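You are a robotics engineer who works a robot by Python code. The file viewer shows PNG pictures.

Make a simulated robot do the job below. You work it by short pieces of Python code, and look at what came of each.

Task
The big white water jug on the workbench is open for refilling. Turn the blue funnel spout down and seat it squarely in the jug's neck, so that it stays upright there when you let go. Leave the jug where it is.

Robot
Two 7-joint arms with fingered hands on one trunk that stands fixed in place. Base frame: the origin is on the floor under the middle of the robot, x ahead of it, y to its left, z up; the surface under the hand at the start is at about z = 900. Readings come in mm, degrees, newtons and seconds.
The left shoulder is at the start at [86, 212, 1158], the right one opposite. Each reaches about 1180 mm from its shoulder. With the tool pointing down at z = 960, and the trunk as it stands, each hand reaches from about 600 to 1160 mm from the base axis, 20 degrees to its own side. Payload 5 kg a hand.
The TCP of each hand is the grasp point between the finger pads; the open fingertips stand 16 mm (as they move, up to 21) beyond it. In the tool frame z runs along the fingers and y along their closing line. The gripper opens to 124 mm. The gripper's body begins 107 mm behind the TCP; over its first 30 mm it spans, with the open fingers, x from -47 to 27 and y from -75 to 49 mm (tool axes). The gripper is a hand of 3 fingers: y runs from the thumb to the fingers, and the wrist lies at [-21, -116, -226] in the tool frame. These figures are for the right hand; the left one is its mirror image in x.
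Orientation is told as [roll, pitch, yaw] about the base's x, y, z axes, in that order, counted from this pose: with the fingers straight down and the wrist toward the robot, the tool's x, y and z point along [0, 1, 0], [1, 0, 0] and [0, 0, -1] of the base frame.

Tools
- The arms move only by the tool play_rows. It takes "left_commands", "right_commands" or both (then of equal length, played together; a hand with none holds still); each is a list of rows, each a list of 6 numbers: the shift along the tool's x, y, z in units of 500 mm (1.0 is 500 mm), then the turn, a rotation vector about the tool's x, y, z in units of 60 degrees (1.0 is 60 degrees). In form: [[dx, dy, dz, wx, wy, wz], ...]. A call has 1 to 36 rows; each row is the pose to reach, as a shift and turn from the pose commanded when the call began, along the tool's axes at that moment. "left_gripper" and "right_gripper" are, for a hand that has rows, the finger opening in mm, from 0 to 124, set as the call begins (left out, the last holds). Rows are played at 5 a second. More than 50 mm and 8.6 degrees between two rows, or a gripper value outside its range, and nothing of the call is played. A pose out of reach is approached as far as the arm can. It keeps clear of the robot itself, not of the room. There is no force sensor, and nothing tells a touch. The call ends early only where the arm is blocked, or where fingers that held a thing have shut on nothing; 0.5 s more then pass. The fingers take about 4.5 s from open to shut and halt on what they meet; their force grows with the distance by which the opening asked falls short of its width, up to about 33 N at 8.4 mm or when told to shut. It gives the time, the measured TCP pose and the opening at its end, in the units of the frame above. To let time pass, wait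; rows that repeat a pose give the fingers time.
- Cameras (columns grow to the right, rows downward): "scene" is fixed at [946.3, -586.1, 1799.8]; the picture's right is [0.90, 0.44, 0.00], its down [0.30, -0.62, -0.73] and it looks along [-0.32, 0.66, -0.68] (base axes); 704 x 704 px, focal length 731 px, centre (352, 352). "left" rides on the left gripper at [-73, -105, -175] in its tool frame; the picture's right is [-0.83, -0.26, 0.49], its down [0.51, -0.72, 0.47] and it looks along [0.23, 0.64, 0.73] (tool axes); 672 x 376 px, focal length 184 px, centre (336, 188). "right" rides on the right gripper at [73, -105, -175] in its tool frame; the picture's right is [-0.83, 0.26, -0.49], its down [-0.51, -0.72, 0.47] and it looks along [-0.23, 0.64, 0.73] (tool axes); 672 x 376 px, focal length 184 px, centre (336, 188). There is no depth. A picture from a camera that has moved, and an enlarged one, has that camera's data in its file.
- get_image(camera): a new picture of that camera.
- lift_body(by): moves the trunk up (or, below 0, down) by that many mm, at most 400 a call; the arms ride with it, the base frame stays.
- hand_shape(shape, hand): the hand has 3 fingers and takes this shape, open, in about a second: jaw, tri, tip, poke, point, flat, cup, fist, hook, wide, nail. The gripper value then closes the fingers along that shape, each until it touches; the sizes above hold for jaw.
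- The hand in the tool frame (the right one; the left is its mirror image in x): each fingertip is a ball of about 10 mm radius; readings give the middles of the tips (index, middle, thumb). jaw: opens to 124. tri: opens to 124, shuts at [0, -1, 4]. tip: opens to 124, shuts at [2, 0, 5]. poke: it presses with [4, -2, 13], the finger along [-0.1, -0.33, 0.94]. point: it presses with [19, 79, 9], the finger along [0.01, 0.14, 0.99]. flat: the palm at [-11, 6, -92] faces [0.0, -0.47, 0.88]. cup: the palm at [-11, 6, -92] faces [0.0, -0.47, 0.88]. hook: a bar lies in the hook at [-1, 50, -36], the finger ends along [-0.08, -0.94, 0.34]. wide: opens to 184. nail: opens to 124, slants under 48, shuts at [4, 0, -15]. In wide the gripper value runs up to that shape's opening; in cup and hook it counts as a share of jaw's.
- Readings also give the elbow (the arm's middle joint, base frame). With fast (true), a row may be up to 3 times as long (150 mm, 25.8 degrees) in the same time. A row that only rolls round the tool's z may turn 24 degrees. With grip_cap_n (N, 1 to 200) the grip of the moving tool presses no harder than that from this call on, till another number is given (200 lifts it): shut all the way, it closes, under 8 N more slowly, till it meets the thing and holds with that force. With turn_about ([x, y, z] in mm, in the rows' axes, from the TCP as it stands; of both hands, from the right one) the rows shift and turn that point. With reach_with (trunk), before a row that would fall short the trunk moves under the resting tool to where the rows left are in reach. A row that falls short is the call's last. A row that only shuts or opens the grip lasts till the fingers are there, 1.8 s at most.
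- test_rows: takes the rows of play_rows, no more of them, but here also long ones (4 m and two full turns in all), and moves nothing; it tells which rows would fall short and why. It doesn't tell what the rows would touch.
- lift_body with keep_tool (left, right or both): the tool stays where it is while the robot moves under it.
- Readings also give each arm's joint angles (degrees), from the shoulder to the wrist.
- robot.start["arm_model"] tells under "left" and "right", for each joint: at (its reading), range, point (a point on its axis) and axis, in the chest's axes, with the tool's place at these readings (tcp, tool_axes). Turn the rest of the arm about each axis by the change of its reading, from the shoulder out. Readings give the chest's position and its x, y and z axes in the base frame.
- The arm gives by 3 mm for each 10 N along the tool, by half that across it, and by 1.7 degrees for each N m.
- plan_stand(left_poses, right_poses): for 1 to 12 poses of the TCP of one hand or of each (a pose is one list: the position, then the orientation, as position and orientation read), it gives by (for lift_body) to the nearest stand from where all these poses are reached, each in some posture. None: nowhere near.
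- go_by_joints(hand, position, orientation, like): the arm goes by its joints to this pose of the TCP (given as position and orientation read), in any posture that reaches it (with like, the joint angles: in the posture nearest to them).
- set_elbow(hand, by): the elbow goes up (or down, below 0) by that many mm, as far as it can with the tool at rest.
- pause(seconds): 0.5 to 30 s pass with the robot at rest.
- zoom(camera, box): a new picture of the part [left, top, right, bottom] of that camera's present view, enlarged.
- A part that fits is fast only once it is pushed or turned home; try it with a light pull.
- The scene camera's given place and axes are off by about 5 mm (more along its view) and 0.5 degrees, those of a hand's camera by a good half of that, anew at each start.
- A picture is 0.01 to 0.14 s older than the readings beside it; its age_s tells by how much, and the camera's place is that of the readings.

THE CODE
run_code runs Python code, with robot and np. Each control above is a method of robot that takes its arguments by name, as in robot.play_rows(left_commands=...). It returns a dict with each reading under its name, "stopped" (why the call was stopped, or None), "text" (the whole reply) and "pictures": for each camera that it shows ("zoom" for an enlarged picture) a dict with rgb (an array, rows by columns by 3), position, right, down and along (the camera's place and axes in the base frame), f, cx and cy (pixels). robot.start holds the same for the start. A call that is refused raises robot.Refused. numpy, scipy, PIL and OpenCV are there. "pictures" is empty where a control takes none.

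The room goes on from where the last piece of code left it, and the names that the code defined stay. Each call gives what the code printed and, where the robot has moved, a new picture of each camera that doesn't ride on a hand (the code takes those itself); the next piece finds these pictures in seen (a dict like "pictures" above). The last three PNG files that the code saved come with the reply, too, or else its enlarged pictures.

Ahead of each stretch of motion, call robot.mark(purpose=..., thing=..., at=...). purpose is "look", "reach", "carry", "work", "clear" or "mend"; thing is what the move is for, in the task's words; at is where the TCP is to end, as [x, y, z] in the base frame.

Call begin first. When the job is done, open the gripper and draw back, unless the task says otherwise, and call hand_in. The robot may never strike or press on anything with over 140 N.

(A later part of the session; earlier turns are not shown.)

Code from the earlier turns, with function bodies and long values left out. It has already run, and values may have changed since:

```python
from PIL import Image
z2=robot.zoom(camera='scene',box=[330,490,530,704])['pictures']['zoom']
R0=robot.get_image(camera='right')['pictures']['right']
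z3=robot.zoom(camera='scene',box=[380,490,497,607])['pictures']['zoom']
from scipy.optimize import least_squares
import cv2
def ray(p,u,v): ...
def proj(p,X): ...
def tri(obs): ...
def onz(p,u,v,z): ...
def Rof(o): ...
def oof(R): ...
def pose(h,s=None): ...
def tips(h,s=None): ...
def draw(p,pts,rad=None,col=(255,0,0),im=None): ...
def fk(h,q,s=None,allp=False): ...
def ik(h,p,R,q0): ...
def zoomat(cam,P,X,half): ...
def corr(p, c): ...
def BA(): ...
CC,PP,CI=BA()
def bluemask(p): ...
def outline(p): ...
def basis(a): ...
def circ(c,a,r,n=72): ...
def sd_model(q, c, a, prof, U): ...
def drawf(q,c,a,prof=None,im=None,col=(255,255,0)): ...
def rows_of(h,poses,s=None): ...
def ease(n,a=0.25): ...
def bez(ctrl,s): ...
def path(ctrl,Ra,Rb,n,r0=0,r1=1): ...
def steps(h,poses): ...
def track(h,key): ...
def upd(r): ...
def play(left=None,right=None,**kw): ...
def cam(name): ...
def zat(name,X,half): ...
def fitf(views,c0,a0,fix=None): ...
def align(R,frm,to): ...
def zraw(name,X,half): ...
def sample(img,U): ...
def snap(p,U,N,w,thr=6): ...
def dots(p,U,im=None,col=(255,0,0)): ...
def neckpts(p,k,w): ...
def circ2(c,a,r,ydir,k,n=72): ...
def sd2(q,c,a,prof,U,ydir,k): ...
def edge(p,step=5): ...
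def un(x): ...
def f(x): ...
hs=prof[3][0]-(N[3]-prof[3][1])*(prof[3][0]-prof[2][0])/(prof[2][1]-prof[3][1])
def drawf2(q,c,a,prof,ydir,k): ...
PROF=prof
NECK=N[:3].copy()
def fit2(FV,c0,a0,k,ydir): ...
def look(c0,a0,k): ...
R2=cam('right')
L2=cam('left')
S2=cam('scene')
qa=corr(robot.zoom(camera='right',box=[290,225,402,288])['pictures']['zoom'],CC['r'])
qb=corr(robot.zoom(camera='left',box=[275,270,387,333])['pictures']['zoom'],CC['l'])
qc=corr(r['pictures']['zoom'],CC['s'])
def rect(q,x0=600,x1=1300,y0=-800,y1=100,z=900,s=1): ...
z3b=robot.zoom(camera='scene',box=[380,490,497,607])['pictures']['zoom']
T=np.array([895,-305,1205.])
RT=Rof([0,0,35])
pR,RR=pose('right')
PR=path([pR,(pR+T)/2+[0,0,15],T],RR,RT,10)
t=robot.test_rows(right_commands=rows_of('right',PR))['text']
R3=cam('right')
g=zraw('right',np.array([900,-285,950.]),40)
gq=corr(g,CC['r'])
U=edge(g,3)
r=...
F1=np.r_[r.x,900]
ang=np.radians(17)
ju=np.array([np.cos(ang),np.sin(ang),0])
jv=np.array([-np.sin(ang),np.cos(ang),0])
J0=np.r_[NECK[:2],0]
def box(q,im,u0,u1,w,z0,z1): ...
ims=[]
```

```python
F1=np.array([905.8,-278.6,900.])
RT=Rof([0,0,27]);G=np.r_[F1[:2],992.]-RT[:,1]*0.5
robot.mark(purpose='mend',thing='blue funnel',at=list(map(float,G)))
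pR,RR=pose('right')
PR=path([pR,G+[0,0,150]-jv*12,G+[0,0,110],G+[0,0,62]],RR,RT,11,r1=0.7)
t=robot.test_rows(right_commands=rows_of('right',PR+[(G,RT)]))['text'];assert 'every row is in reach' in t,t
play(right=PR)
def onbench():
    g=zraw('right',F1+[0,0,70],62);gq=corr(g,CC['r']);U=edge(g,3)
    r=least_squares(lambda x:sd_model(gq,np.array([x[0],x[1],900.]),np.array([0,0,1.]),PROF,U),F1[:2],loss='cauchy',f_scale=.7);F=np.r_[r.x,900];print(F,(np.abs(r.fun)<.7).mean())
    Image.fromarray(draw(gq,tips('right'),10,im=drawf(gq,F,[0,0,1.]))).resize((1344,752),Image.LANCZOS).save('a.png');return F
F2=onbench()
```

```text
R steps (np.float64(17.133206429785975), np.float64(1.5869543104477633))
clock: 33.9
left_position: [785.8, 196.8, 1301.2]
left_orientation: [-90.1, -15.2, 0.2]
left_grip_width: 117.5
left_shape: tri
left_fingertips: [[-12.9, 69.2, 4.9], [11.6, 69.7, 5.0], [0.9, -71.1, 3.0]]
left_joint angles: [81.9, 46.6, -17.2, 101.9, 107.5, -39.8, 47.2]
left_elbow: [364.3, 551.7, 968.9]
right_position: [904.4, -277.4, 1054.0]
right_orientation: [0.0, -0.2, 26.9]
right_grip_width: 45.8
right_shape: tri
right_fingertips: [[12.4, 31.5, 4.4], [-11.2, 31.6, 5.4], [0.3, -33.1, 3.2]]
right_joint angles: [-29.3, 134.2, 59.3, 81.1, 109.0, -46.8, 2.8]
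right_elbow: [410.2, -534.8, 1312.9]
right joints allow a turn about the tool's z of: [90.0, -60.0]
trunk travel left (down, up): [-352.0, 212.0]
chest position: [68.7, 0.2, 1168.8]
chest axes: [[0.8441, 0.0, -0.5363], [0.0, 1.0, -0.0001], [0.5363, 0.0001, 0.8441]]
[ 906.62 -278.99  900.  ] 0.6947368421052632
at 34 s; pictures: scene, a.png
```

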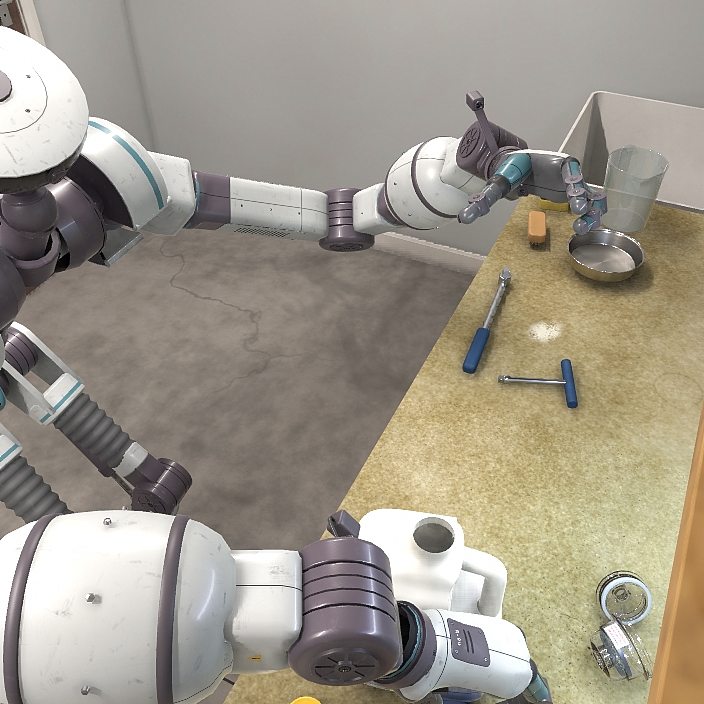

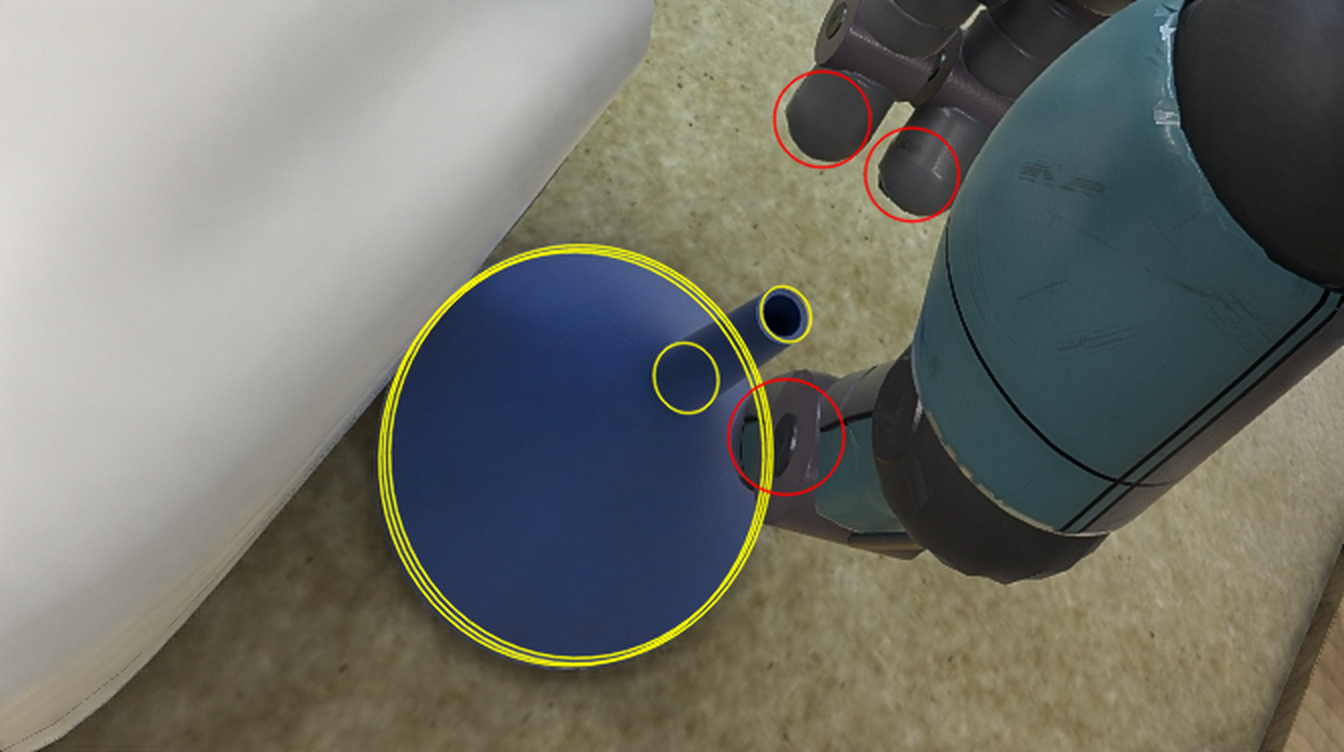

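```python
G=np.array([905.4,-279.4,992.])
pR,RR=pose('right')
play(right=path([pR,G+[0,0,30],G],RR,RT,7))
F2=onbench();pR,RR=pose('right');off=RR.T@(F2-pR);print(off)
if np.abs(off[:2]).max()<3.5:
    upd(robot.play_rows(right_commands=[[0]*6],right_gripper=0,grip_cap_n=16))
    F2=onbench();pR,RR=pose('right');print(RR.T@(F2-pR))
```

```text
R steps (np.float64(10.832875267933328), np.float64(0.039036355011079604))
clock: 35.8
left_position: [785.7, 196.5, 1301.2]
left_orientation: [-90.1, -15.2, 0.2]
left_grip_width: 117.5
left_shape: tri
left_fingertips: [[-12.9, 69.2, 4.9], [11.6, 69.7, 5.0], [0.9, -71.1, 3.0]]
left_joint angles: [81.9, 46.6, -17.2, 101.9, 107.4, -39.8, 47.2]
left_elbow: [364.3, 551.7, 968.9]
right_position: [902.8, -280.5, 991.8]
right_orientation: [0.0, 0.3, 26.8]
right_grip_width: 45.8
right_shape: tri
right_fingertips: [[12.4, 31.5, 4.4], [-11.2, 31.6, 5.4], [0.3, -33.1, 3.2]]
right_joint angles: [-32.6, 134.0, 57.3, 82.2, 107.0, -42.3, 3.6]
right_elbow: [416.0, -538.3, 1289.2]
right joints allow a turn about the tool's z of: [100.0, -70.0]
trunk travel left (down, up): [-352.0, 212.0]
chest position: [68.6, 0.1, 1168.8]
chest axes: [[0.8441, 0.0, -0.5362], [0.0, 1.0, 0.0], [0.5362, 0.0, 0.8441]]
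[ 907.13 -279.28  900.  ] 0.5435684647302904
[-0.86  4.9  91.78]
at 36 s; pictures: scene, a.png
```

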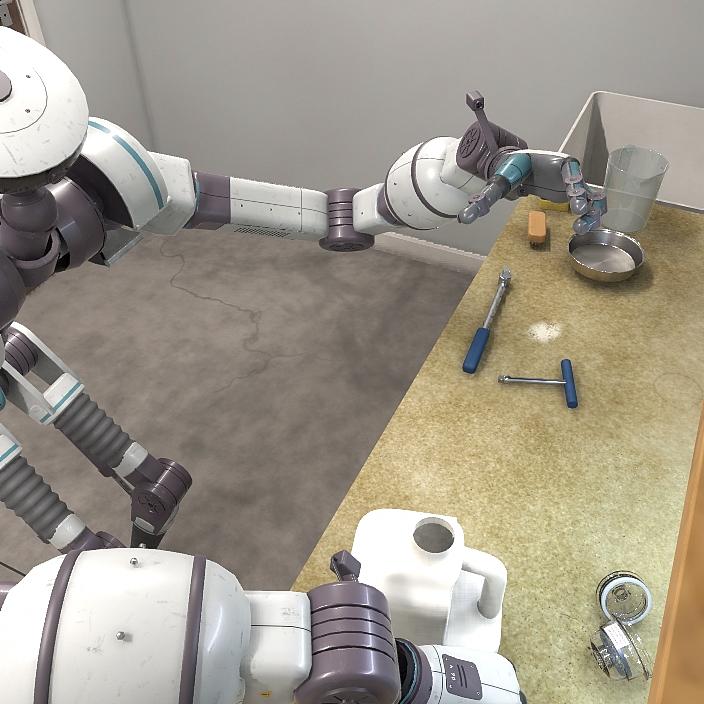

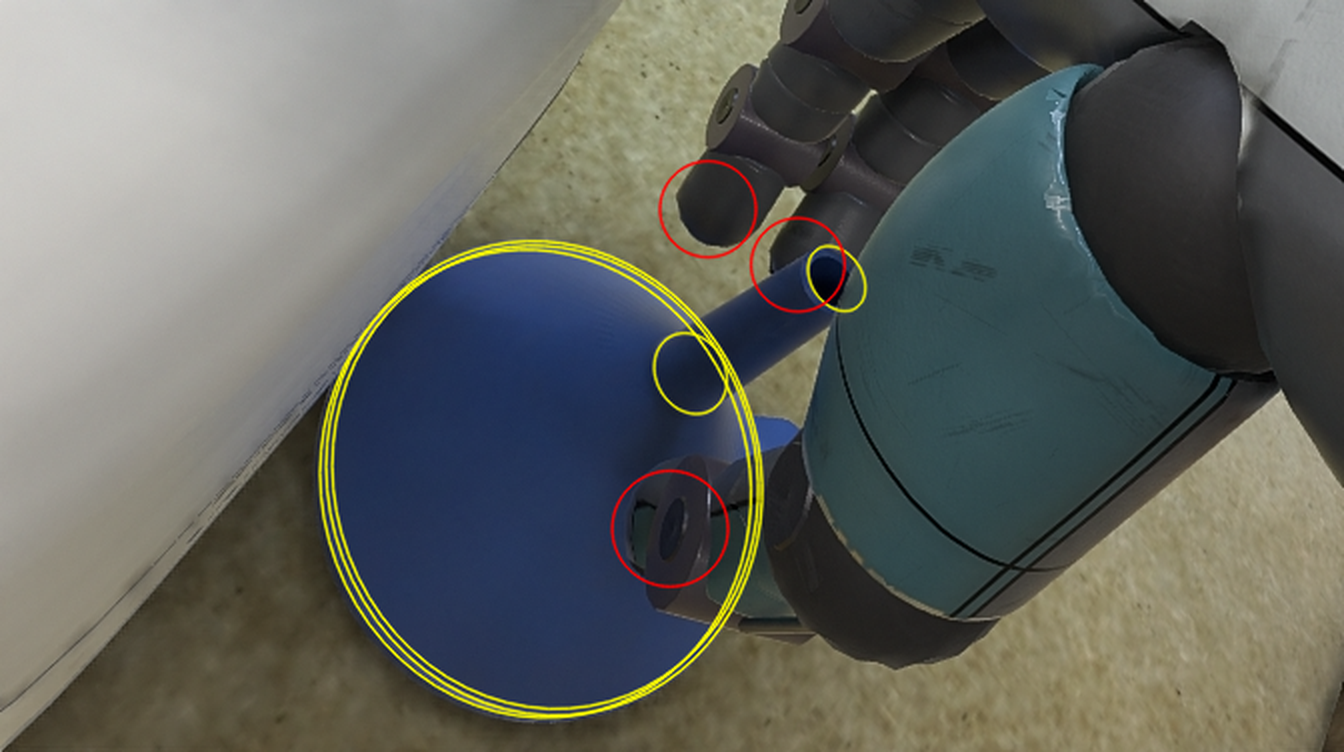

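```python
upd(robot.play_rows(right_commands=[[0,2/500,0,0,0,0]]+[[0,4/500,0,0,0,0]]*8,right_gripper=0,grip_cap_n=16))
F2=onbench();pR,RR=pose('right');print(RR.T@(F2-pR))
```

```text
clock: 38.1
left_position: [785.7, 196.6, 1301.2]
left_orientation: [-90.1, -15.2, 0.2]
left_grip_width: 117.5
left_shape: tri
left_fingertips: [[-12.9, 69.2, 4.9], [11.6, 69.7, 5.0], [0.9, -71.1, 3.0]]
left_joint angles: [81.9, 46.6, -17.2, 101.9, 107.4, -39.8, 47.2]
left_elbow: [364.3, 551.7, 968.9]
right_position: [906.6, -277.8, 992.0]
right_orientation: [0.0, 0.3, 26.8]
right_grip_width: 8.4
right_shape: tri
right_fingertips: [[12.5, 15.8, 4.7], [-13.2, 4.4, 3.1], [0.6, -14.0, 2.2]]
right_joint angles: [-32.9, 134.4, 57.5, 81.5, 107.3, -42.2, 3.3]
right_elbow: [416.9, -534.3, 1289.6]
right joints allow a turn about the tool's z of: [100.0, -70.0]
trunk travel left (down, up): [-352.0, 212.0]
chest position: [68.6, 0.1, 1168.8]
chest axes: [[0.8441, 0.0, -0.5362], [0.0, 1.0, 0.0], [0.5362, 0.0, 0.8441]]
[ 913.14 -276.42  900.  ] 0.4628099173553719
[-1.72  6.94 91.96]
at 38 s; pictures: scene, a.png
```

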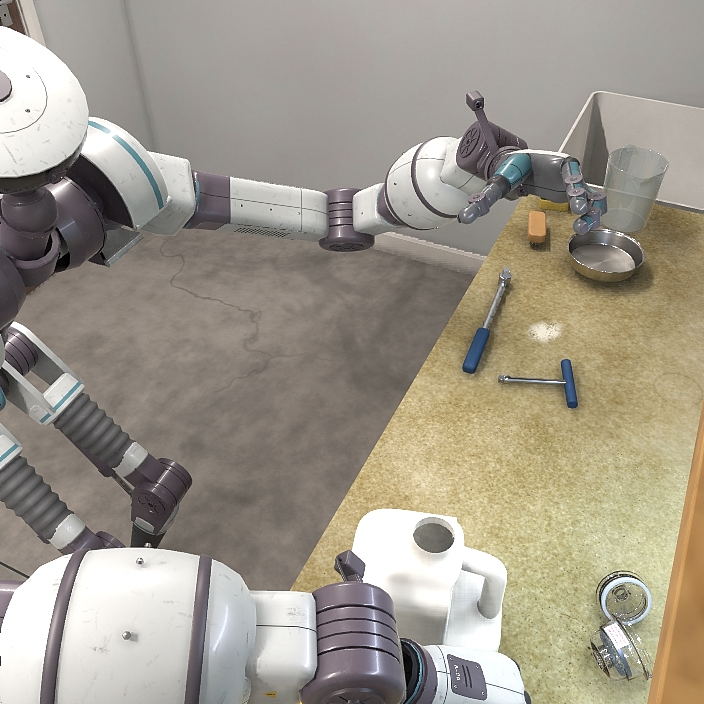

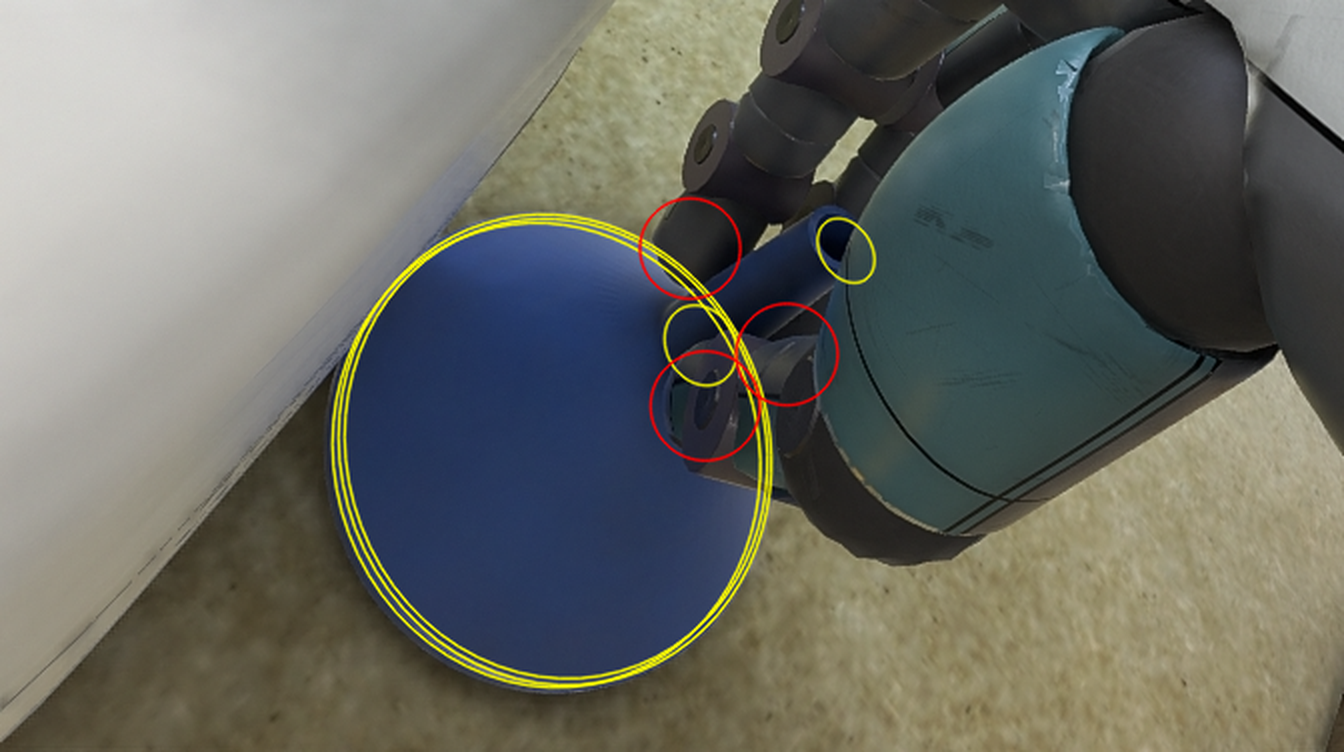

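```python
gA=robot.zoom(camera='right',box=[215,170,395,310])['pictures']['zoom']
pR,RR=pose('right')
HR=np.array([855,-10,1275.])
robot.mark(purpose='mend',thing='blue funnel',at=list(map(float,HR)))
E=pR-jv*22+[-6,0,70]
play(right=path([pR,pR-jv*18+[0,0,14],E-[0,0,35],E],RR,RR,7))
gB=robot.zoom(camera='right',box=[215,170,395,310])['pictures']['zoom']
Image.fromarray(np.vstack([gA['rgb'],gB['rgb']])).resize((1008,1128),Image.LANCZOS).save('a.png')
```

```text
R steps (np.float64(13.260620962997129), np.float64(4.5999955538274165e-15))
clock: 40.1
left_position: [786.0, 196.6, 1300.9]
left_orientation: [-90.1, -15.1, 0.2]
left_grip_width: 117.5
left_shape: tri
left_fingertips: [[-12.9, 69.2, 4.9], [11.6, 69.7, 5.0], [0.9, -71.1, 3.0]]
left_joint angles: [81.9, 46.6, -17.2, 101.9, 107.4, -39.8, 47.2]
left_elbow: [364.3, 551.7, 968.9]
right_position: [908.2, -299.7, 1061.8]
right_orientation: [0.0, 0.3, 26.8]
right_grip_width: 7.5
right_shape: tri
right_fingertips: [[13.2, 13.8, 5.2], [-13.2, 4.4, 3.1], [-0.2, -13.7, 2.8]]
right_joint angles: [-29.1, 133.7, 59.5, 78.8, 111.1, -48.6, -0.7]
right_elbow: [403.6, -537.5, 1309.6]
right joints allow a turn about the tool's z of: [100.0, -60.0]
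trunk travel left (down, up): [-352.0, 212.0]
chest position: [68.8, 0.1, 1168.8]
chest axes: [[0.844, 0.0, -0.5364], [0.0, 1.0, 0.0], [0.5364, 0.0, 0.844]]
at 40 s; pictures: scene, a.png
```

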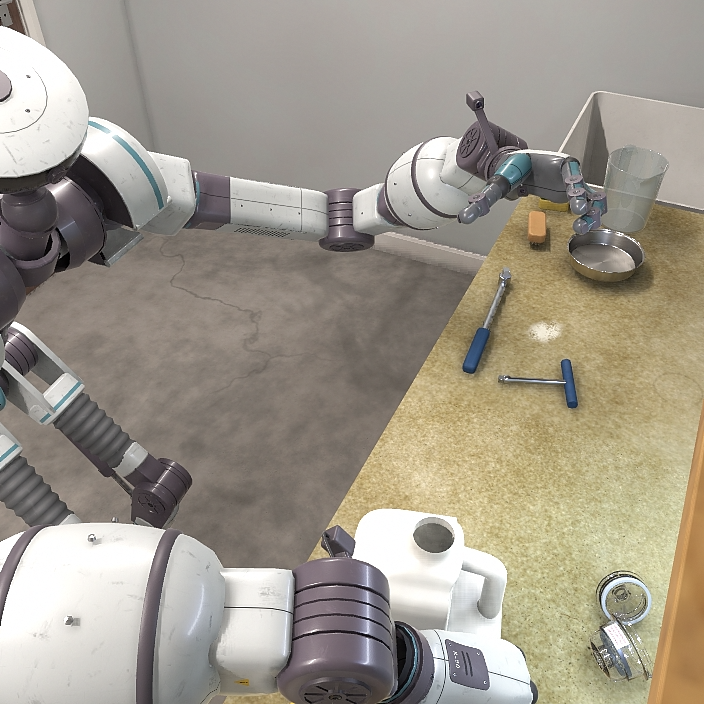

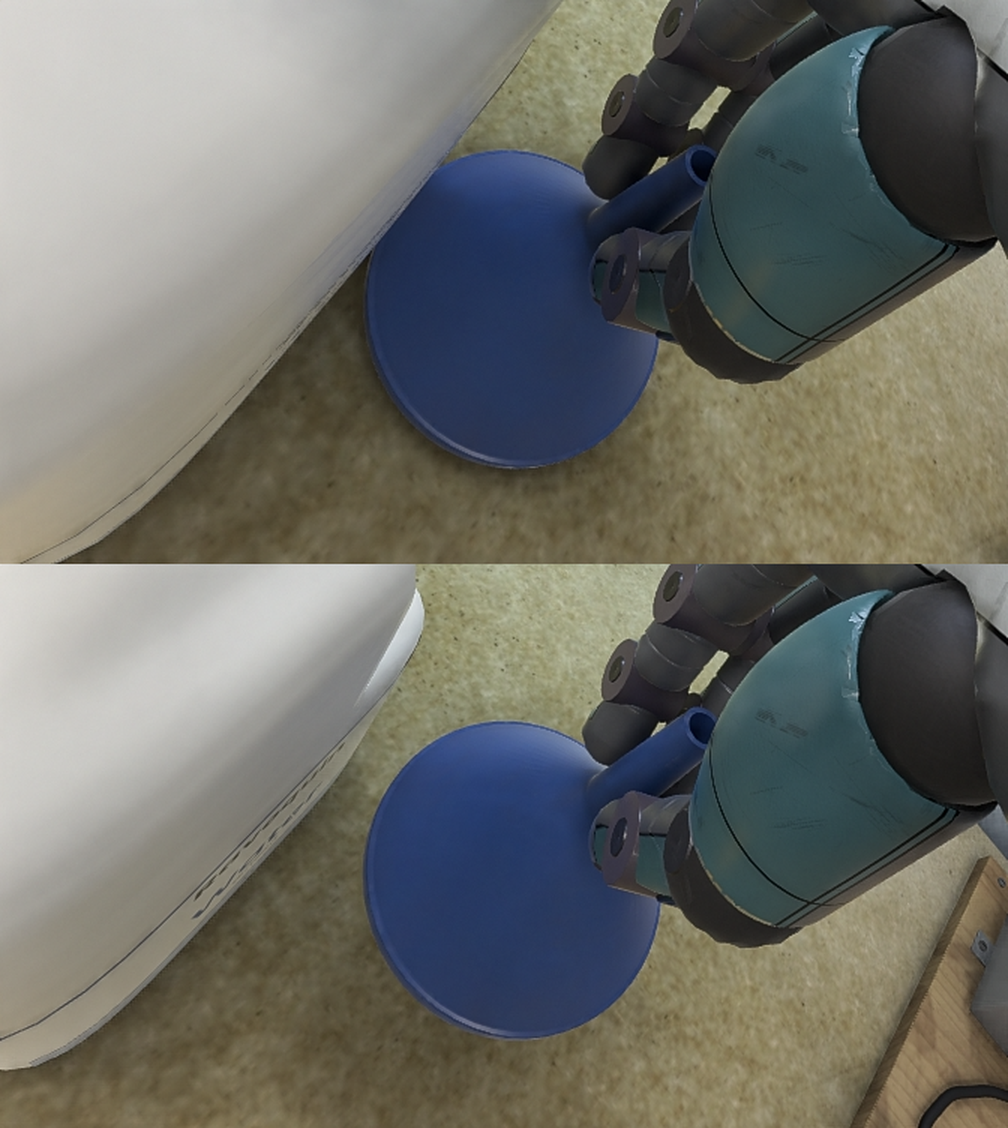

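```python
pR,RR=pose('right');pL,RL=pose('left')
gq=corr(gB,CC['r']);c_,a_=fitf([(gq,edge(gB,3))],pR+RR@[0,5,91],-RR[:,2]);cR=RR.T@(c_-pR);aR=RR.T@a_;print(cR,aR)
ALP=np.arctan((PROF[2][1]-PROF[3][1])/(PROF[3][0]-PROF[2][0]));print(np.degrees(ALP))
def pinch(c,a,e,hball=19):
    e=e-a*(e@a);e=e/np.linalg.norm(e)
    z=np.cos(ALP)*a-np.sin(ALP)*e;y=-(np.sin(ALP)*a+np.cos(ALP)*e);x=np.cross(y,z)
    r=PROF[2][1]-(hball-PROF[2][0])*np.tan(ALP)
    return c+a*hball+e*r+y*2.0-z*4.2,np.array([x,y,z]).T
RH=Rof([72,0,0]);HR=np.array([850,-15,1275.])
ch=HR+RH@cR;ah=RH@aR
e=-np.array([1,0,0.])*np.cos(np.radians(22))+RH[:,0]*np.sin(np.radians(22))
PP_,RP=pinch(ch,ah,e);PRE=PP_-RP[:,2]*75;print(ch,ah,PP_,oof(RP),PRE)
for az in (150,140,165):
    ef=np.array([np.cos(np.radians(az)),np.sin(np.radians(az)),0])
    PS,RS=pinch(NECK+[0,0,hs],np.array([0,0,-1.]),ef)
    key=[(PRE,RP),(PP_,RP),(PS+[0,0,100],RS),(PS,RS),(PS-RS[:,2]*120,RS)]
    track('left',key);print(robot.test_rows(left_commands=rows_of('left',key))['text'].split('\n')[0])
n=30
PR=path([pR,[905,-305,1260],[885,-320,1400],[860,-170,1350],HR],RR,RH,n,r0=0.3)
def jugdist(P):
    u=(P-J0)@ju;v=(P-J0)@jv;z=P[:,2];out=[]
    for u0,u1,w,z1 in [(-84,88,58,1045),(-84,34,58,1125),(-28,28,28,1157),(20,88,14,1135)]:
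        out.append(np.sqrt(np.maximum(0,np.maximum(u0-u,u-u1))**2+np.maximum(0,abs(v)-w)**2+np.maximum(0,z-z1)**2))
    return np.min(out)
for p,R in PR[::2]: print(p,oof(R).round(0),round(jugdist(circ(p+R@cR,R@aR,57.4))),'knuckle',(p+R@[-37,60,-60]).round(0))
PL=path([pL,PRE],RL,RP,n)
print(steps('right',PR),steps('left',PL))
print(robot.test_rows(left_commands=rows_of('left',PL),right_commands=rows_of('right',PR))['text'])
```

```text
fit [ 907.76 -300.56  971.56] [0.0095, 0.0411, 0.9991] inliers 0.65
[-0.57 -0.3  90.25] [ 0.03  0.02 -1.  ]
35.66891742793818
[ 849.7    70.65 1246.57] [ 0.02 -0.94  0.34] [ 805.92   62.24 1268.54] [-94.38  29.32  31.87] [ 764.06  124.27 1263.55]
   left [ 764.06  124.27 1263.55] [-94.38  29.32  31.87] q [ 85.  40. -22. 127.  42. -74. 145.] err 0.0 elbow [404. 508. 954.]
   left [ 805.92   62.24 1268.54] [-94.38  29.32  31.87] q [ 90.  32. -28. 121.  36. -75. 146.] err 0.0 elbow [452. 451. 961.]
   left [ 785.69 -158.71 1296.53] [  0.   -35.67 -30.  ] q [128.  23. -65. 104.  45. -69.  54.] err 0.0 elbow [ 536.  366. 1220.]
   left [ 785.69 -158.71 1196.53] [  0.   -35.67 -30.  ] q [121.  25. -69. 110.  36. -66.  58.] err 0.0 elbow [ 534.  382. 1158.]
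   left [ 725.09 -123.72 1294.02] [  0.   -35.67 -30.  ] q [128.  28. -63. 115.  47. -73.  57.] err 0.0 elbow [ 520.  407. 1218.]
every row is in reach
   left [ 764.06  124.27 1263.55] [-94.38  29.32  31.87] q [ 85.  40. -22. 127.  42. -74. 145.] err 0.0 elbow [404. 508. 954.]
   left [ 805.92   62.24 1268.54] [-94.38  29.32  31.87] q [ 90.  32. -28. 121.  36. -75. 146.] err 0.0 elbow [452. 451. 961.]
   left [ 790.44 -151.92 1296.53] [  0.   -35.67 -40.  ] q [126.  25. -63. 102.  55. -59.  42.] err 0.0 elbow [ 530.  388. 1205.]
   left [ 790.44 -151.92 1196.53] [  0.   -35.67 -40.  ] q [118.  28. -66. 108.  46. -56.  46.] err 0.0 elbow [ 525.  404. 1142.]
   left [ 736.84 -106.94 1294.02] [  0.   -35.67 -40.  ] q [126.  32. -61. 112.  56. -62.  45.] err 0.0 elbow [ 507.  438. 1200.]
every row is in reach
   left [ 764.06  124.27 1263.55] [-94.38  29.32  31.87] q [ 85.  40. -22. 127.  42. -74. 145.] err 0.0 elbow [404. 508. 954.]
   left [ 805.92   62.24 1268.54] [-94.38  29.32  31.87] q [ 90.  32. -28. 121.  36. -75. 146.] err 0.0 elbow [452. 451. 961.]
   left [ 780.93 -170.18 1296.53] [ -0.   -35.67 -15.  ] q [132.  17. -69. 104.  37. -84.  66.] err 0.0 elbow [ 544.  320. 1249.]
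   left [ 780.93 -170.18 1196.53] [ -0.   -35.67 -15.  ] q [125.  19. -74. 109.  29. -83.  72.] err 0.0 elbow [ 548.  335. 1191.]
   left [ 713.35 -152.07 1294.02] [ -0.   -35.67 -15.  ] q [133.  19. -67. 114.  38. -91.  70.] err 0.0 elbow [ 538.  340. 1253.]
every row is in reach
[ 908.16 -299.76 1064.11] [ 0.  0. 27.] 21 knuckle [ 979. -306. 1124.]
[ 907.81 -300.27 1081.76] [ 0.  0. 27.] 22 knuckle [ 978. -306. 1141.]
[ 906.88 -301.2  1113.95] [ 0.  0. 27.] 22 knuckle [ 977. -307. 1174.]
[ 905.09 -301.98 1155.08] [ 0.  0. 27.] 23 knuckle [ 976. -308. 1215.]
[ 902.31 -301.39 1198.57] [ 0.  0. 27.] 21 knuckle [ 973. -307. 1258.]
[ 898.35 -297.66 1241.81] [ 2. -0. 26.] 30 knuckle [ 969. -307. 1301.]
[ 892.64 -287.38 1283.69] [ 9. -2. 24.] 49 knuckle [ 965. -306. 1339.]
[ 884.56 -264.03 1319.11] [17. -3. 21.] 83 knuckle [ 957. -293. 1368.]
[ 875.46 -225.67 1336.38] [27. -4. 17.] 83 knuckle [ 948. -267. 1377.]
[ 867.88 -182.9  1335.97] [38. -4. 13.] 74 knuckle [ 939. -234. 1365.]
[ 861.92 -140.8  1326.5 ] [48. -4.  9.] 76 knuckle [ 931. -200. 1343.]
[ 857.17  -99.83 1312.46] [58. -3.  5.] 109 knuckle [ 923. -165. 1316.]
[ 853.55  -61.97 1296.78] [65. -1.  2.] 138 knuckle [ 917. -129. 1290.]
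[ 851.23  -32.82 1283.5 ] [70. -0.  1.] 165 knuckle [ 912. -101. 1270.]
[ 850.13  -17.01 1275.97] [72. -0.  0.] 179 knuckle [ 910.  -85. 1260.]
(np.float64(21.799367485877955), np.float64(5.541729378638888)) (np.float64(3.4344633343941844), np.float64(2.222367395136761))
every row is in reach
left fingertips at the last pose, as now bent (base frame): [[822.0, 156.0, 1241.0], [814.0, 148.0, 1219.0], [713.0, 89.0, 1298.0]]
right fingertips at the last pose, as now bent (base frame): [[862.0, -6.0, 1285.0], [854.0, -16.0, 1261.0], [835.0, -12.0, 1273.0]]
at 40 s; pictures: scene
```

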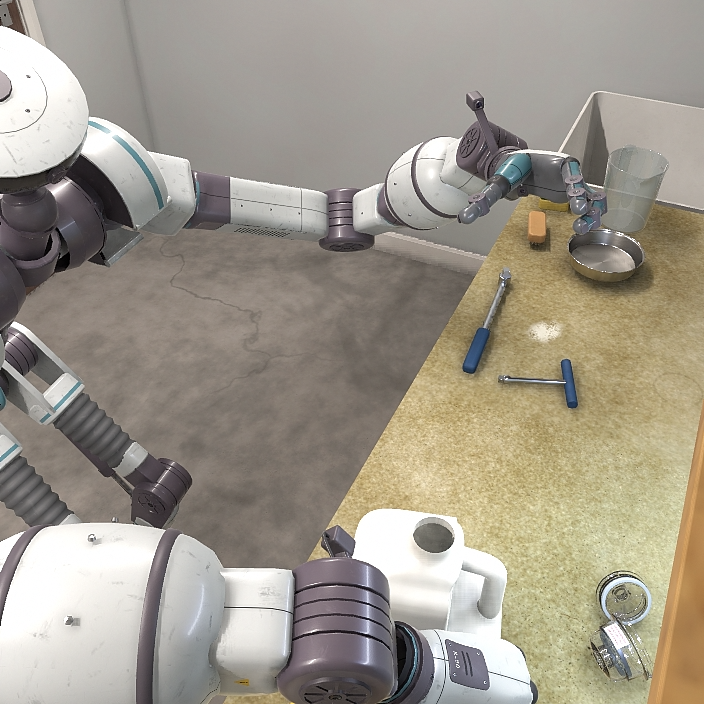

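```python
aR=np.array([0.015,0.01,-1]);aR/=np.linalg.norm(aR);cR=np.array([0,2.,91])
RH=Rof([80,0,-6]);HR=np.array([850,-15,1275.])
ch=HR+RH@cR;ah=RH@aR
e=-RH[:,1]
PP_,RP=pinch(ch,ah,e);PRE=PP_-RP[:,2]*75;print(ch,ah,PP_,oof(RP),PRE)
ef=np.array([np.cos(np.radians(143)),np.sin(np.radians(143)),0]);PS,RS=pinch(NECK+[0,0,hs],np.array([0,0,-1.]),ef)
key=[(PRE,RP),(PP_,RP),(PS+[0,0,100],RS),(PS,RS)];track('left',key);track('right',[(HR,RH)])
t=robot.test_rows(left_commands=rows_of('left',key))['text'];assert 'every row is in reach' in t,t
n=30
PR=path([pR,[907,-312,1260],[885,-325,1395],[860,-170,1345],HR],RR,RH,n,r0=0.3)
PL=path([pL,PRE],RL,RP,n-4);PL+=[PL[-1]]*4
print(min(jugdist(circ(p+R@cR,R@aR,57.4)) for p,R in PR),steps('right',PR))
t=robot.test_rows(left_commands=rows_of('left',PL),right_commands=rows_of('right',PR))['text'];assert 'every row is in reach' in t,t
robot.mark(purpose='carry',thing='blue funnel',at=list(map(float,HR)))
play(left=PL,right=PR,left_gripper=36)
def fit3(FV,c0,a0):
    a0,u,v=basis(np.array(a0,float))
    def un(x):
        a=a0+u*x[3]/100+v*x[4]/100;return x[:3],a/np.linalg.norm(a)
    x=np.r_[c0,0,0,np.zeros(2*len(FV))]
    def f(x):
        cc,a=un(x);o=[]
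        for i,(kk,p,U) in enumerate(FV):
            e=sd_model(corr(p,CC[kk]+np.r_[x[5+2*i:7+2*i],0,0,0,0]),cc,a,PROF,U);o.append(np.sign(e)*np.sqrt(np.log1p((e/s)**2))*s)
        return np.concatenate(o+[x[5:]/1.0])
    for s in (2.5,1,.35): r=least_squares(f,x,max_nfev=25);x=r.x
    cc,a=un(x);print('mouth',cc,'axis',np.round(a,4).tolist(),'view shifts',x[5:]);return cc,a,x[5:].reshape(-1,2)
def look3(c0,a0,hs_=(90,60,60),mid=40):
    FV=[]
    for name,h in zip(('scene','left','right'),hs_):
        if not h: continue
        p=zraw(name,c0+a0*mid,h)
        try: FV.append((name[0],p,edge(p,7 if name=='scene' else 4)))
        except Exception as ex: print(name,'no funnel',ex)
    cc,a,sh=fit3(FV,c0,a0)
    ims=[dots(p,U,drawf(corr(p,CC[kk]+np.r_[s,0,0,0,0]),cc,a)) for (kk,p,U),s in zip(FV,sh)]
    for fn,ii in (('a.png',ims),('b.png',[v[1]['rgb'] for v in FV])):
        M=np.zeros((752,1376,3),np.uint8);j=0
        for im in ii:
            if im.shape[0]==704: M[:704,:704]=im
            else: M[376*j:376*j+376,704:]=im;j+=1
        Image.fromarray(M).save(fn)
    return cc,a,FV
pR,RR=pose('right');print(pR+RR@cR,RR@aR)
cc,a_,FV=look3(pR+RR@cR,RR@aR)
```

```text
[ 861.36   73.92 1259.2 ] [-0.09 -0.98  0.19] [ 812.68   64.32 1262.  ] [-98.8    6.39  29.75] [ 774.79  128.04 1250.61]
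   left [ 774.79  128.04 1250.61] [-98.8    6.39  29.75] q [ 71.  31. -13. 126.  30. -57. 120.] err 0.0 elbow [372. 449. 855.]
   left [ 812.68   64.32 1262.  ] [-98.8    6.39  29.75] q [ 77.  23. -19. 121.  23. -59. 121.] err 0.0 elbow [420. 390. 864.]
   left [ 788.89 -153.86 1296.53] [  0.   -35.67 -37.  ] q [123.  22. -58. 103.  49. -66.  42.] err 0.0 elbow [ 539.  366. 1179.]
   left [ 788.89 -153.86 1196.53] [  0.   -35.67 -37.  ] q [114.  25. -61. 108.  41. -62.  46.] err 0.0 elbow [ 531.  384. 1114.]
   right [ 850.  -15. 1275.] [80.  0. -6.] q [-22. 135.  58. 101. 144.   2.  53.] err 0.0 elbow [ 391. -528. 1351.]
20.39071151187865 (np.float64(21.789114704780815), np.float64(6.212563970842662))
L steps (np.float64(4.031007063022555), np.float64(1.7325044386653161))
R steps (np.float64(21.789114704780815), np.float64(6.212563970842662))
clock: 46.4
left_position: [773.6, 128.0, 1251.1]
left_orientation: [-98.6, 6.4, 29.6]
left_grip_width: 35.7
left_shape: tri
left_fingertips: [[-11.7, 26.6, 5.1], [11.7, 28.1, 4.6], [0.2, -28.6, 3.8]]
left_joint angles: [72.7, 36.1, -16.9, 126.5, 29.2, -54.3, 126.4]
left_elbow: [364.7, 484.7, 882.5]
right_position: [848.1, -13.6, 1274.3]
right_orientation: [79.9, 0.1, -5.9]
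right_grip_width: 6.6
right_shape: tri
right_fingertips: [[13.2, 13.8, 5.2], [-13.1, 4.7, 4.8], [0.8, -14.4, 3.2]]
right_joint angles: [-21.7, 135.2, 57.4, 101.5, 138.7, 1.8, 58.7]
right_elbow: [391.0, -527.9, 1351.8]
left joints allow a turn about the tool's z of: [360.0, -90.0]
right joints allow a turn about the tool's z of: [100.0, -20.0]
trunk travel left (down, up): [-352.0, 212.0]
chest position: [69.1, 0.9, 1169.1]
chest axes: [[0.8437, -0.0001, -0.5369], [0.0, 1.0, -0.0002], [0.5369, 0.0001, 0.8437]]
[ 859.27   75.31 1258.34] [-0.09 -0.98  0.19]
mouth [ 856.33   74.61 1263.78] axis [-0.0451, -0.9863, 0.1586] view shifts [-0.28  0.32  1.56  1.66 -0.85 -0.24]
at 46 s; pictures: scene, a.png, b.png
```

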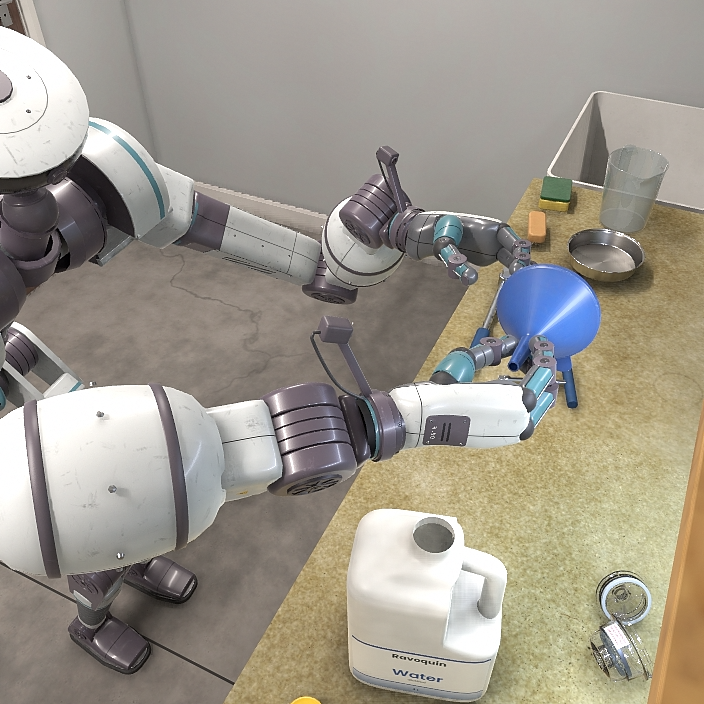

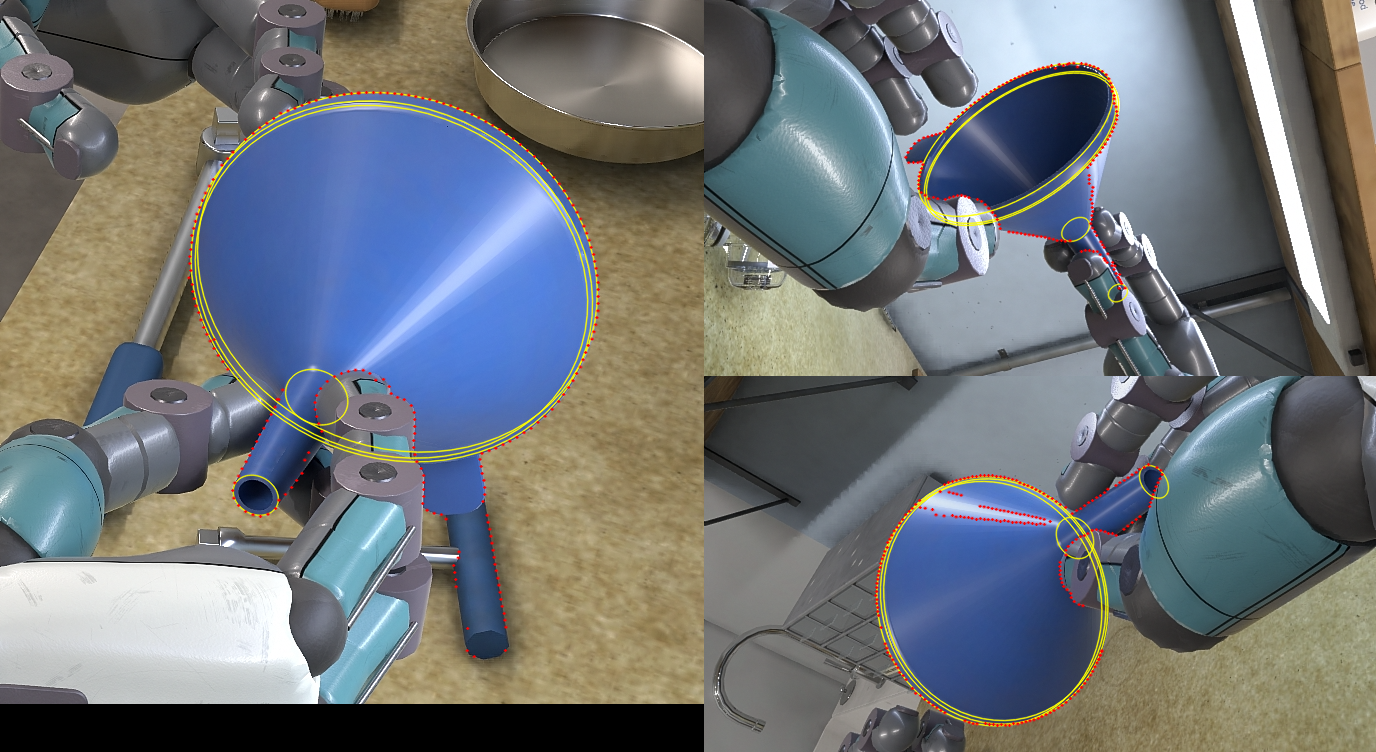

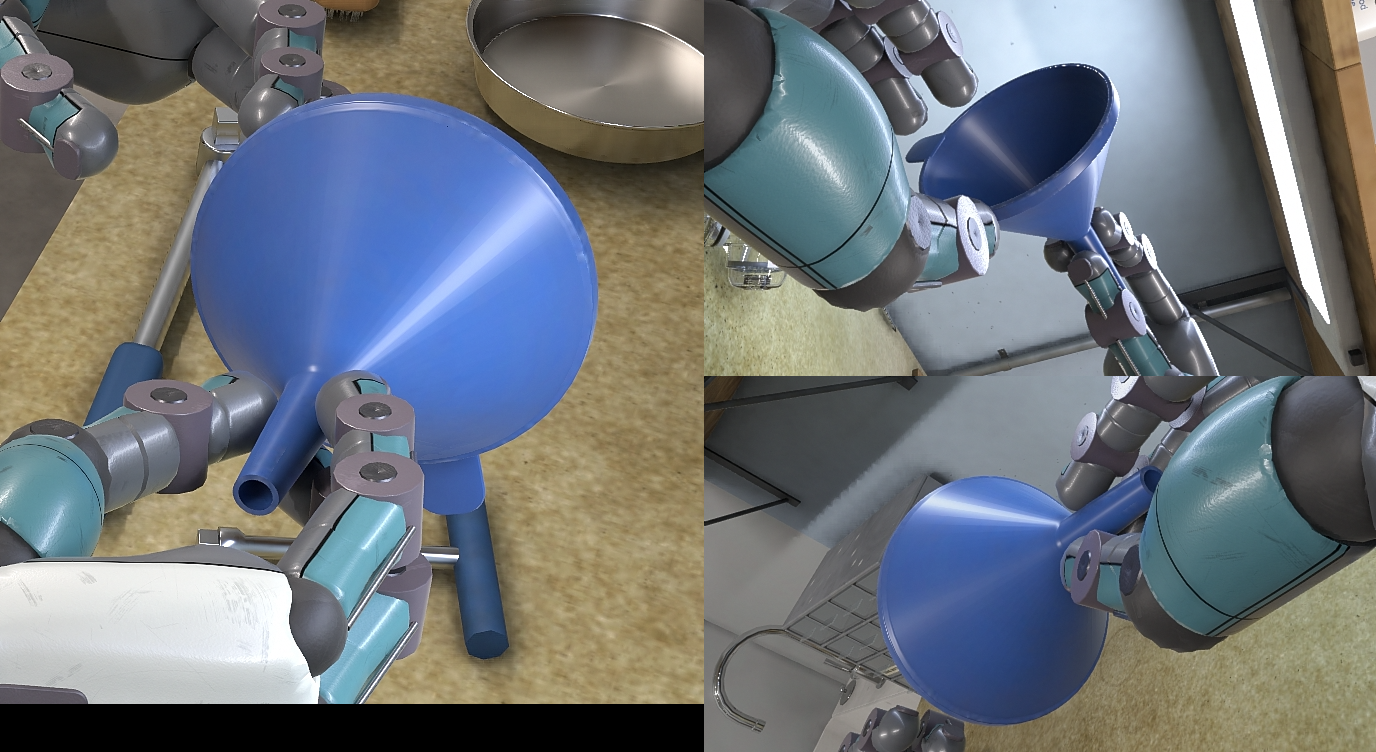

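```python
pL,RL=pose('left')
PP_,RP=pinch(cc,a_,-RL[:,1],22);print(PP_,oof(RP))
robot.mark(purpose='reach',thing='blue funnel',at=list(map(float,PP_)))
play(left=path([pL,PP_-RP[:,2]*45,PP_-RP[:,2]*25,PP_],RL,RP,10,r1=0.6))
cc,a_,FV=look3(cc,a_,(80,55,55),30)
def wallinfo(cc,a):
    for t in tips('left'):
        v=t-cc;h=v@a;r=np.linalg.norm(np.cross(v,a));print('h',round(h,1),'r',round(r,1),'off wall',round((r-(PROF[2][1]-(h-PROF[2][0])*np.tan(ALP)))*np.cos(ALP),1))
wallinfo(cc,a_)
```

```text
[ 810.22   59.72 1267.93] [-96.42   6.74  32.53]
L steps (np.float64(9.738238520265218), np.float64(0.873207947686172))
clock: 48.9
left_position: [809.9, 58.8, 1266.5]
left_orientation: [-96.8, 6.7, 32.7]
left_grip_width: 35.7
left_shape: tri
left_fingertips: [[-11.7, 26.6, 5.1], [11.7, 28.1, 4.6], [0.2, -28.6, 3.8]]
left_joint angles: [80.6, 27.4, -24.4, 122.0, 19.5, -61.7, 128.4]
left_elbow: [429.9, 419.2, 896.2]
right_position: [848.0, -13.7, 1274.1]
right_orientation: [79.9, 0.2, -6.0]
right_grip_width: 6.6
right_shape: tri
right_fingertips: [[13.2, 13.8, 5.2], [-13.1, 4.7, 4.8], [0.8, -14.4, 3.2]]
right_joint angles: [-21.8, 135.3, 57.5, 101.3, 138.7, 1.7, 58.7]
right_elbow: [391.0, -527.9, 1351.8]
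left joints allow a turn about the tool's z of: [360.0, -90.0]
trunk travel left (down, up): [-352.0, 212.0]
chest position: [69.2, 0.6, 1169.1]
chest axes: [[0.8436, -0.0001, -0.537], [0.0001, 1.0, 0.0001], [0.537, -0.0001, 0.8436]]
mouth [ 857.43   75.22 1262.76] axis [-0.0485, -0.9859, 0.1602] view shifts [-0.18  0.67  0.87  1.45 -1.28 -0.68]
h 7.5 r 24.8 off wall -24.5
h 6.3 r 24.5 off wall -25.4
h 39.0 r 67.6 off wall 28.6
at 49 s; pictures: scene, a.png, b.png
```

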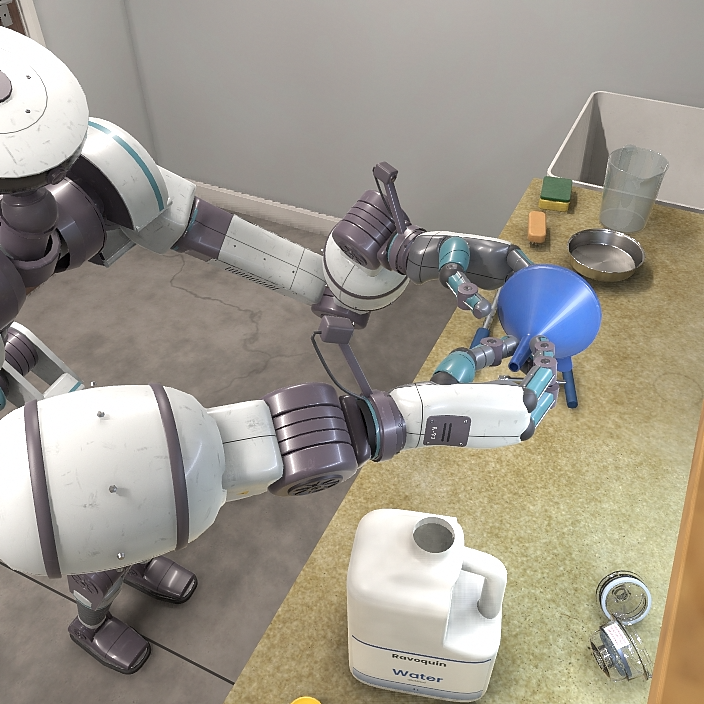

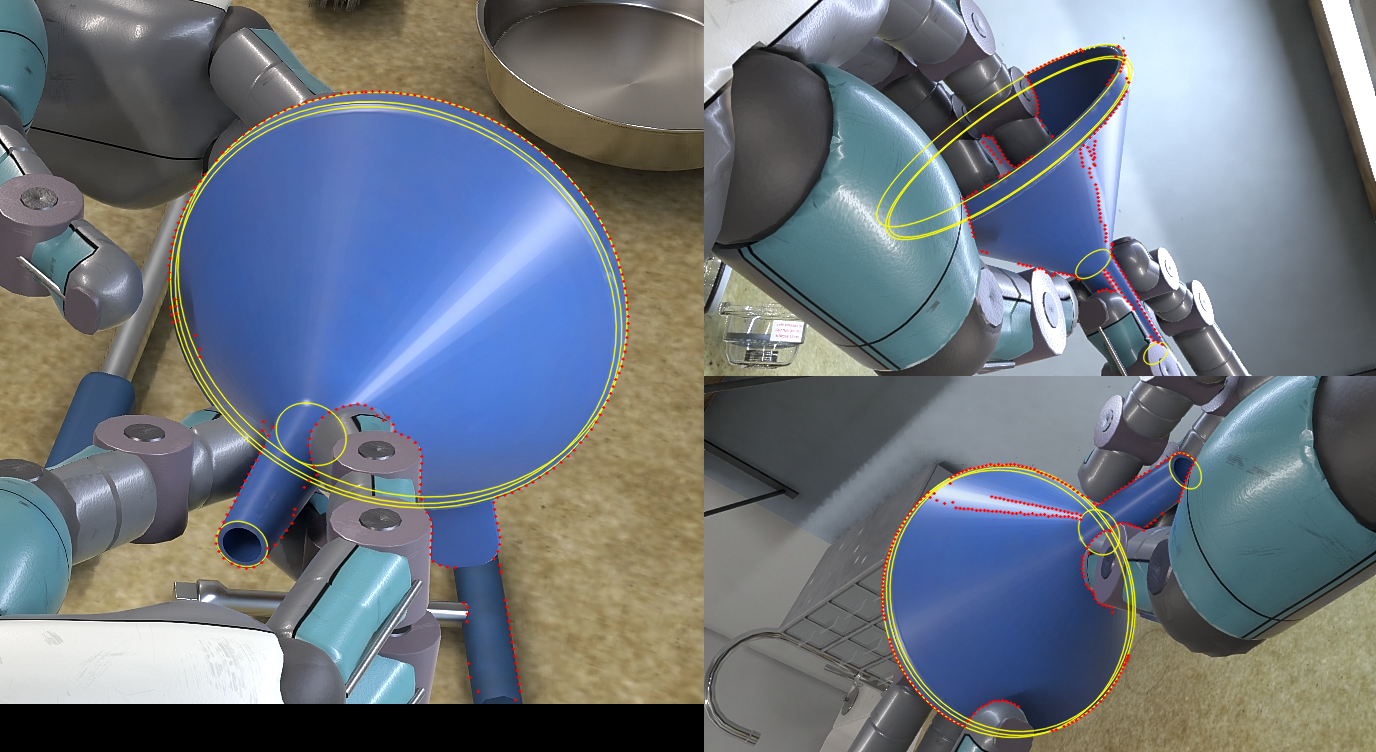

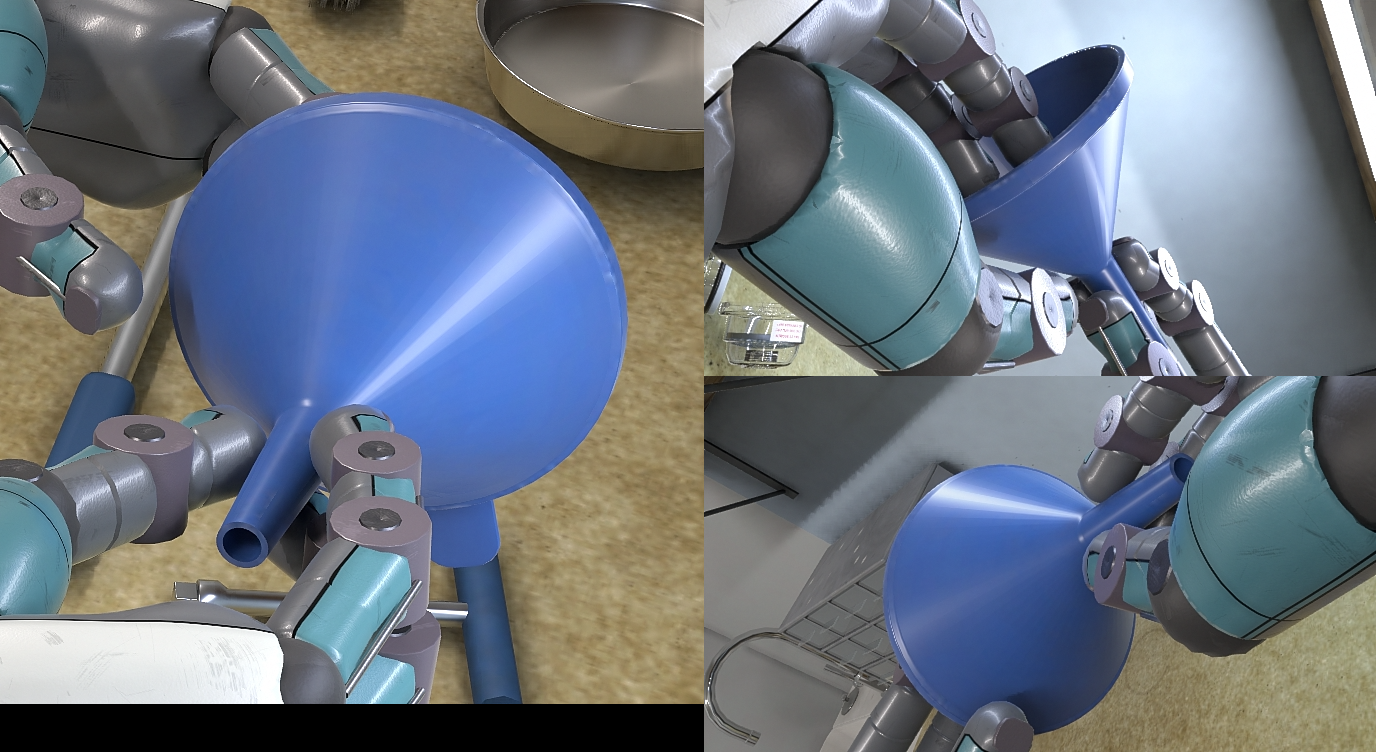

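```python
upd(robot.play_rows(left_commands=[[0]*6],left_gripper=0,grip_cap_n=20))
cc,a_,FV=look3(cc,a_,(80,55,55),30);wallinfo(cc,a_)
pL,RL=pose('left');print(RL.T@(cc-pL),np.round(RL.T@a_,3).tolist())
```

```text
clock: 51.0
left_position: [810.1, 58.9, 1266.7]
left_orientation: [-96.8, 6.7, 32.7]
left_grip_width: 0.7
left_shape: tri
left_fingertips: [[-12.9, 8.8, 5.4], [13.1, 7.9, 5.2], [0.5, -10.9, 2.7]]
left_joint angles: [80.6, 27.3, -24.4, 122.0, 19.5, -61.7, 128.4]
left_elbow: [429.9, 419.2, 896.2]
right_position: [847.9, -13.6, 1274.0]
right_orientation: [80.1, -0.2, -5.8]
right_grip_width: 6.1
right_shape: tri
right_fingertips: [[13.2, 13.8, 5.2], [-13.5, 5.0, 4.4], [1.2, -14.6, 3.0]]
right_joint angles: [-22.2, 135.1, 58.0, 101.4, 138.3, 2.0, 58.5]
right_elbow: [390.6, -527.5, 1351.1]
left joints allow a turn about the tool's z of: [360.0, -90.0]
trunk travel left (down, up): [-352.0, 212.0]
chest position: [69.3, 0.5, 1169.1]
chest axes: [[0.8436, 0.0001, -0.537], [0.0, 1.0, 0.0001], [0.537, -0.0001, 0.8436]]
mouth [ 857.85   75.19 1262.  ] axis [-0.0624, -0.9845, 0.1639] view shifts [-0.39  0.74  1.3   1.05 -0.89 -0.29]
h 18.8 r 38.7 off wall -6.6
h 19.2 r 39.3 off wall -5.9
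h 28.5 r 53.8 off wall 11.2
[ 0.39 49.2  12.12] [0.0, -0.6, 0.8]
at 51 s; pictures: scene, a.png, b.png
```

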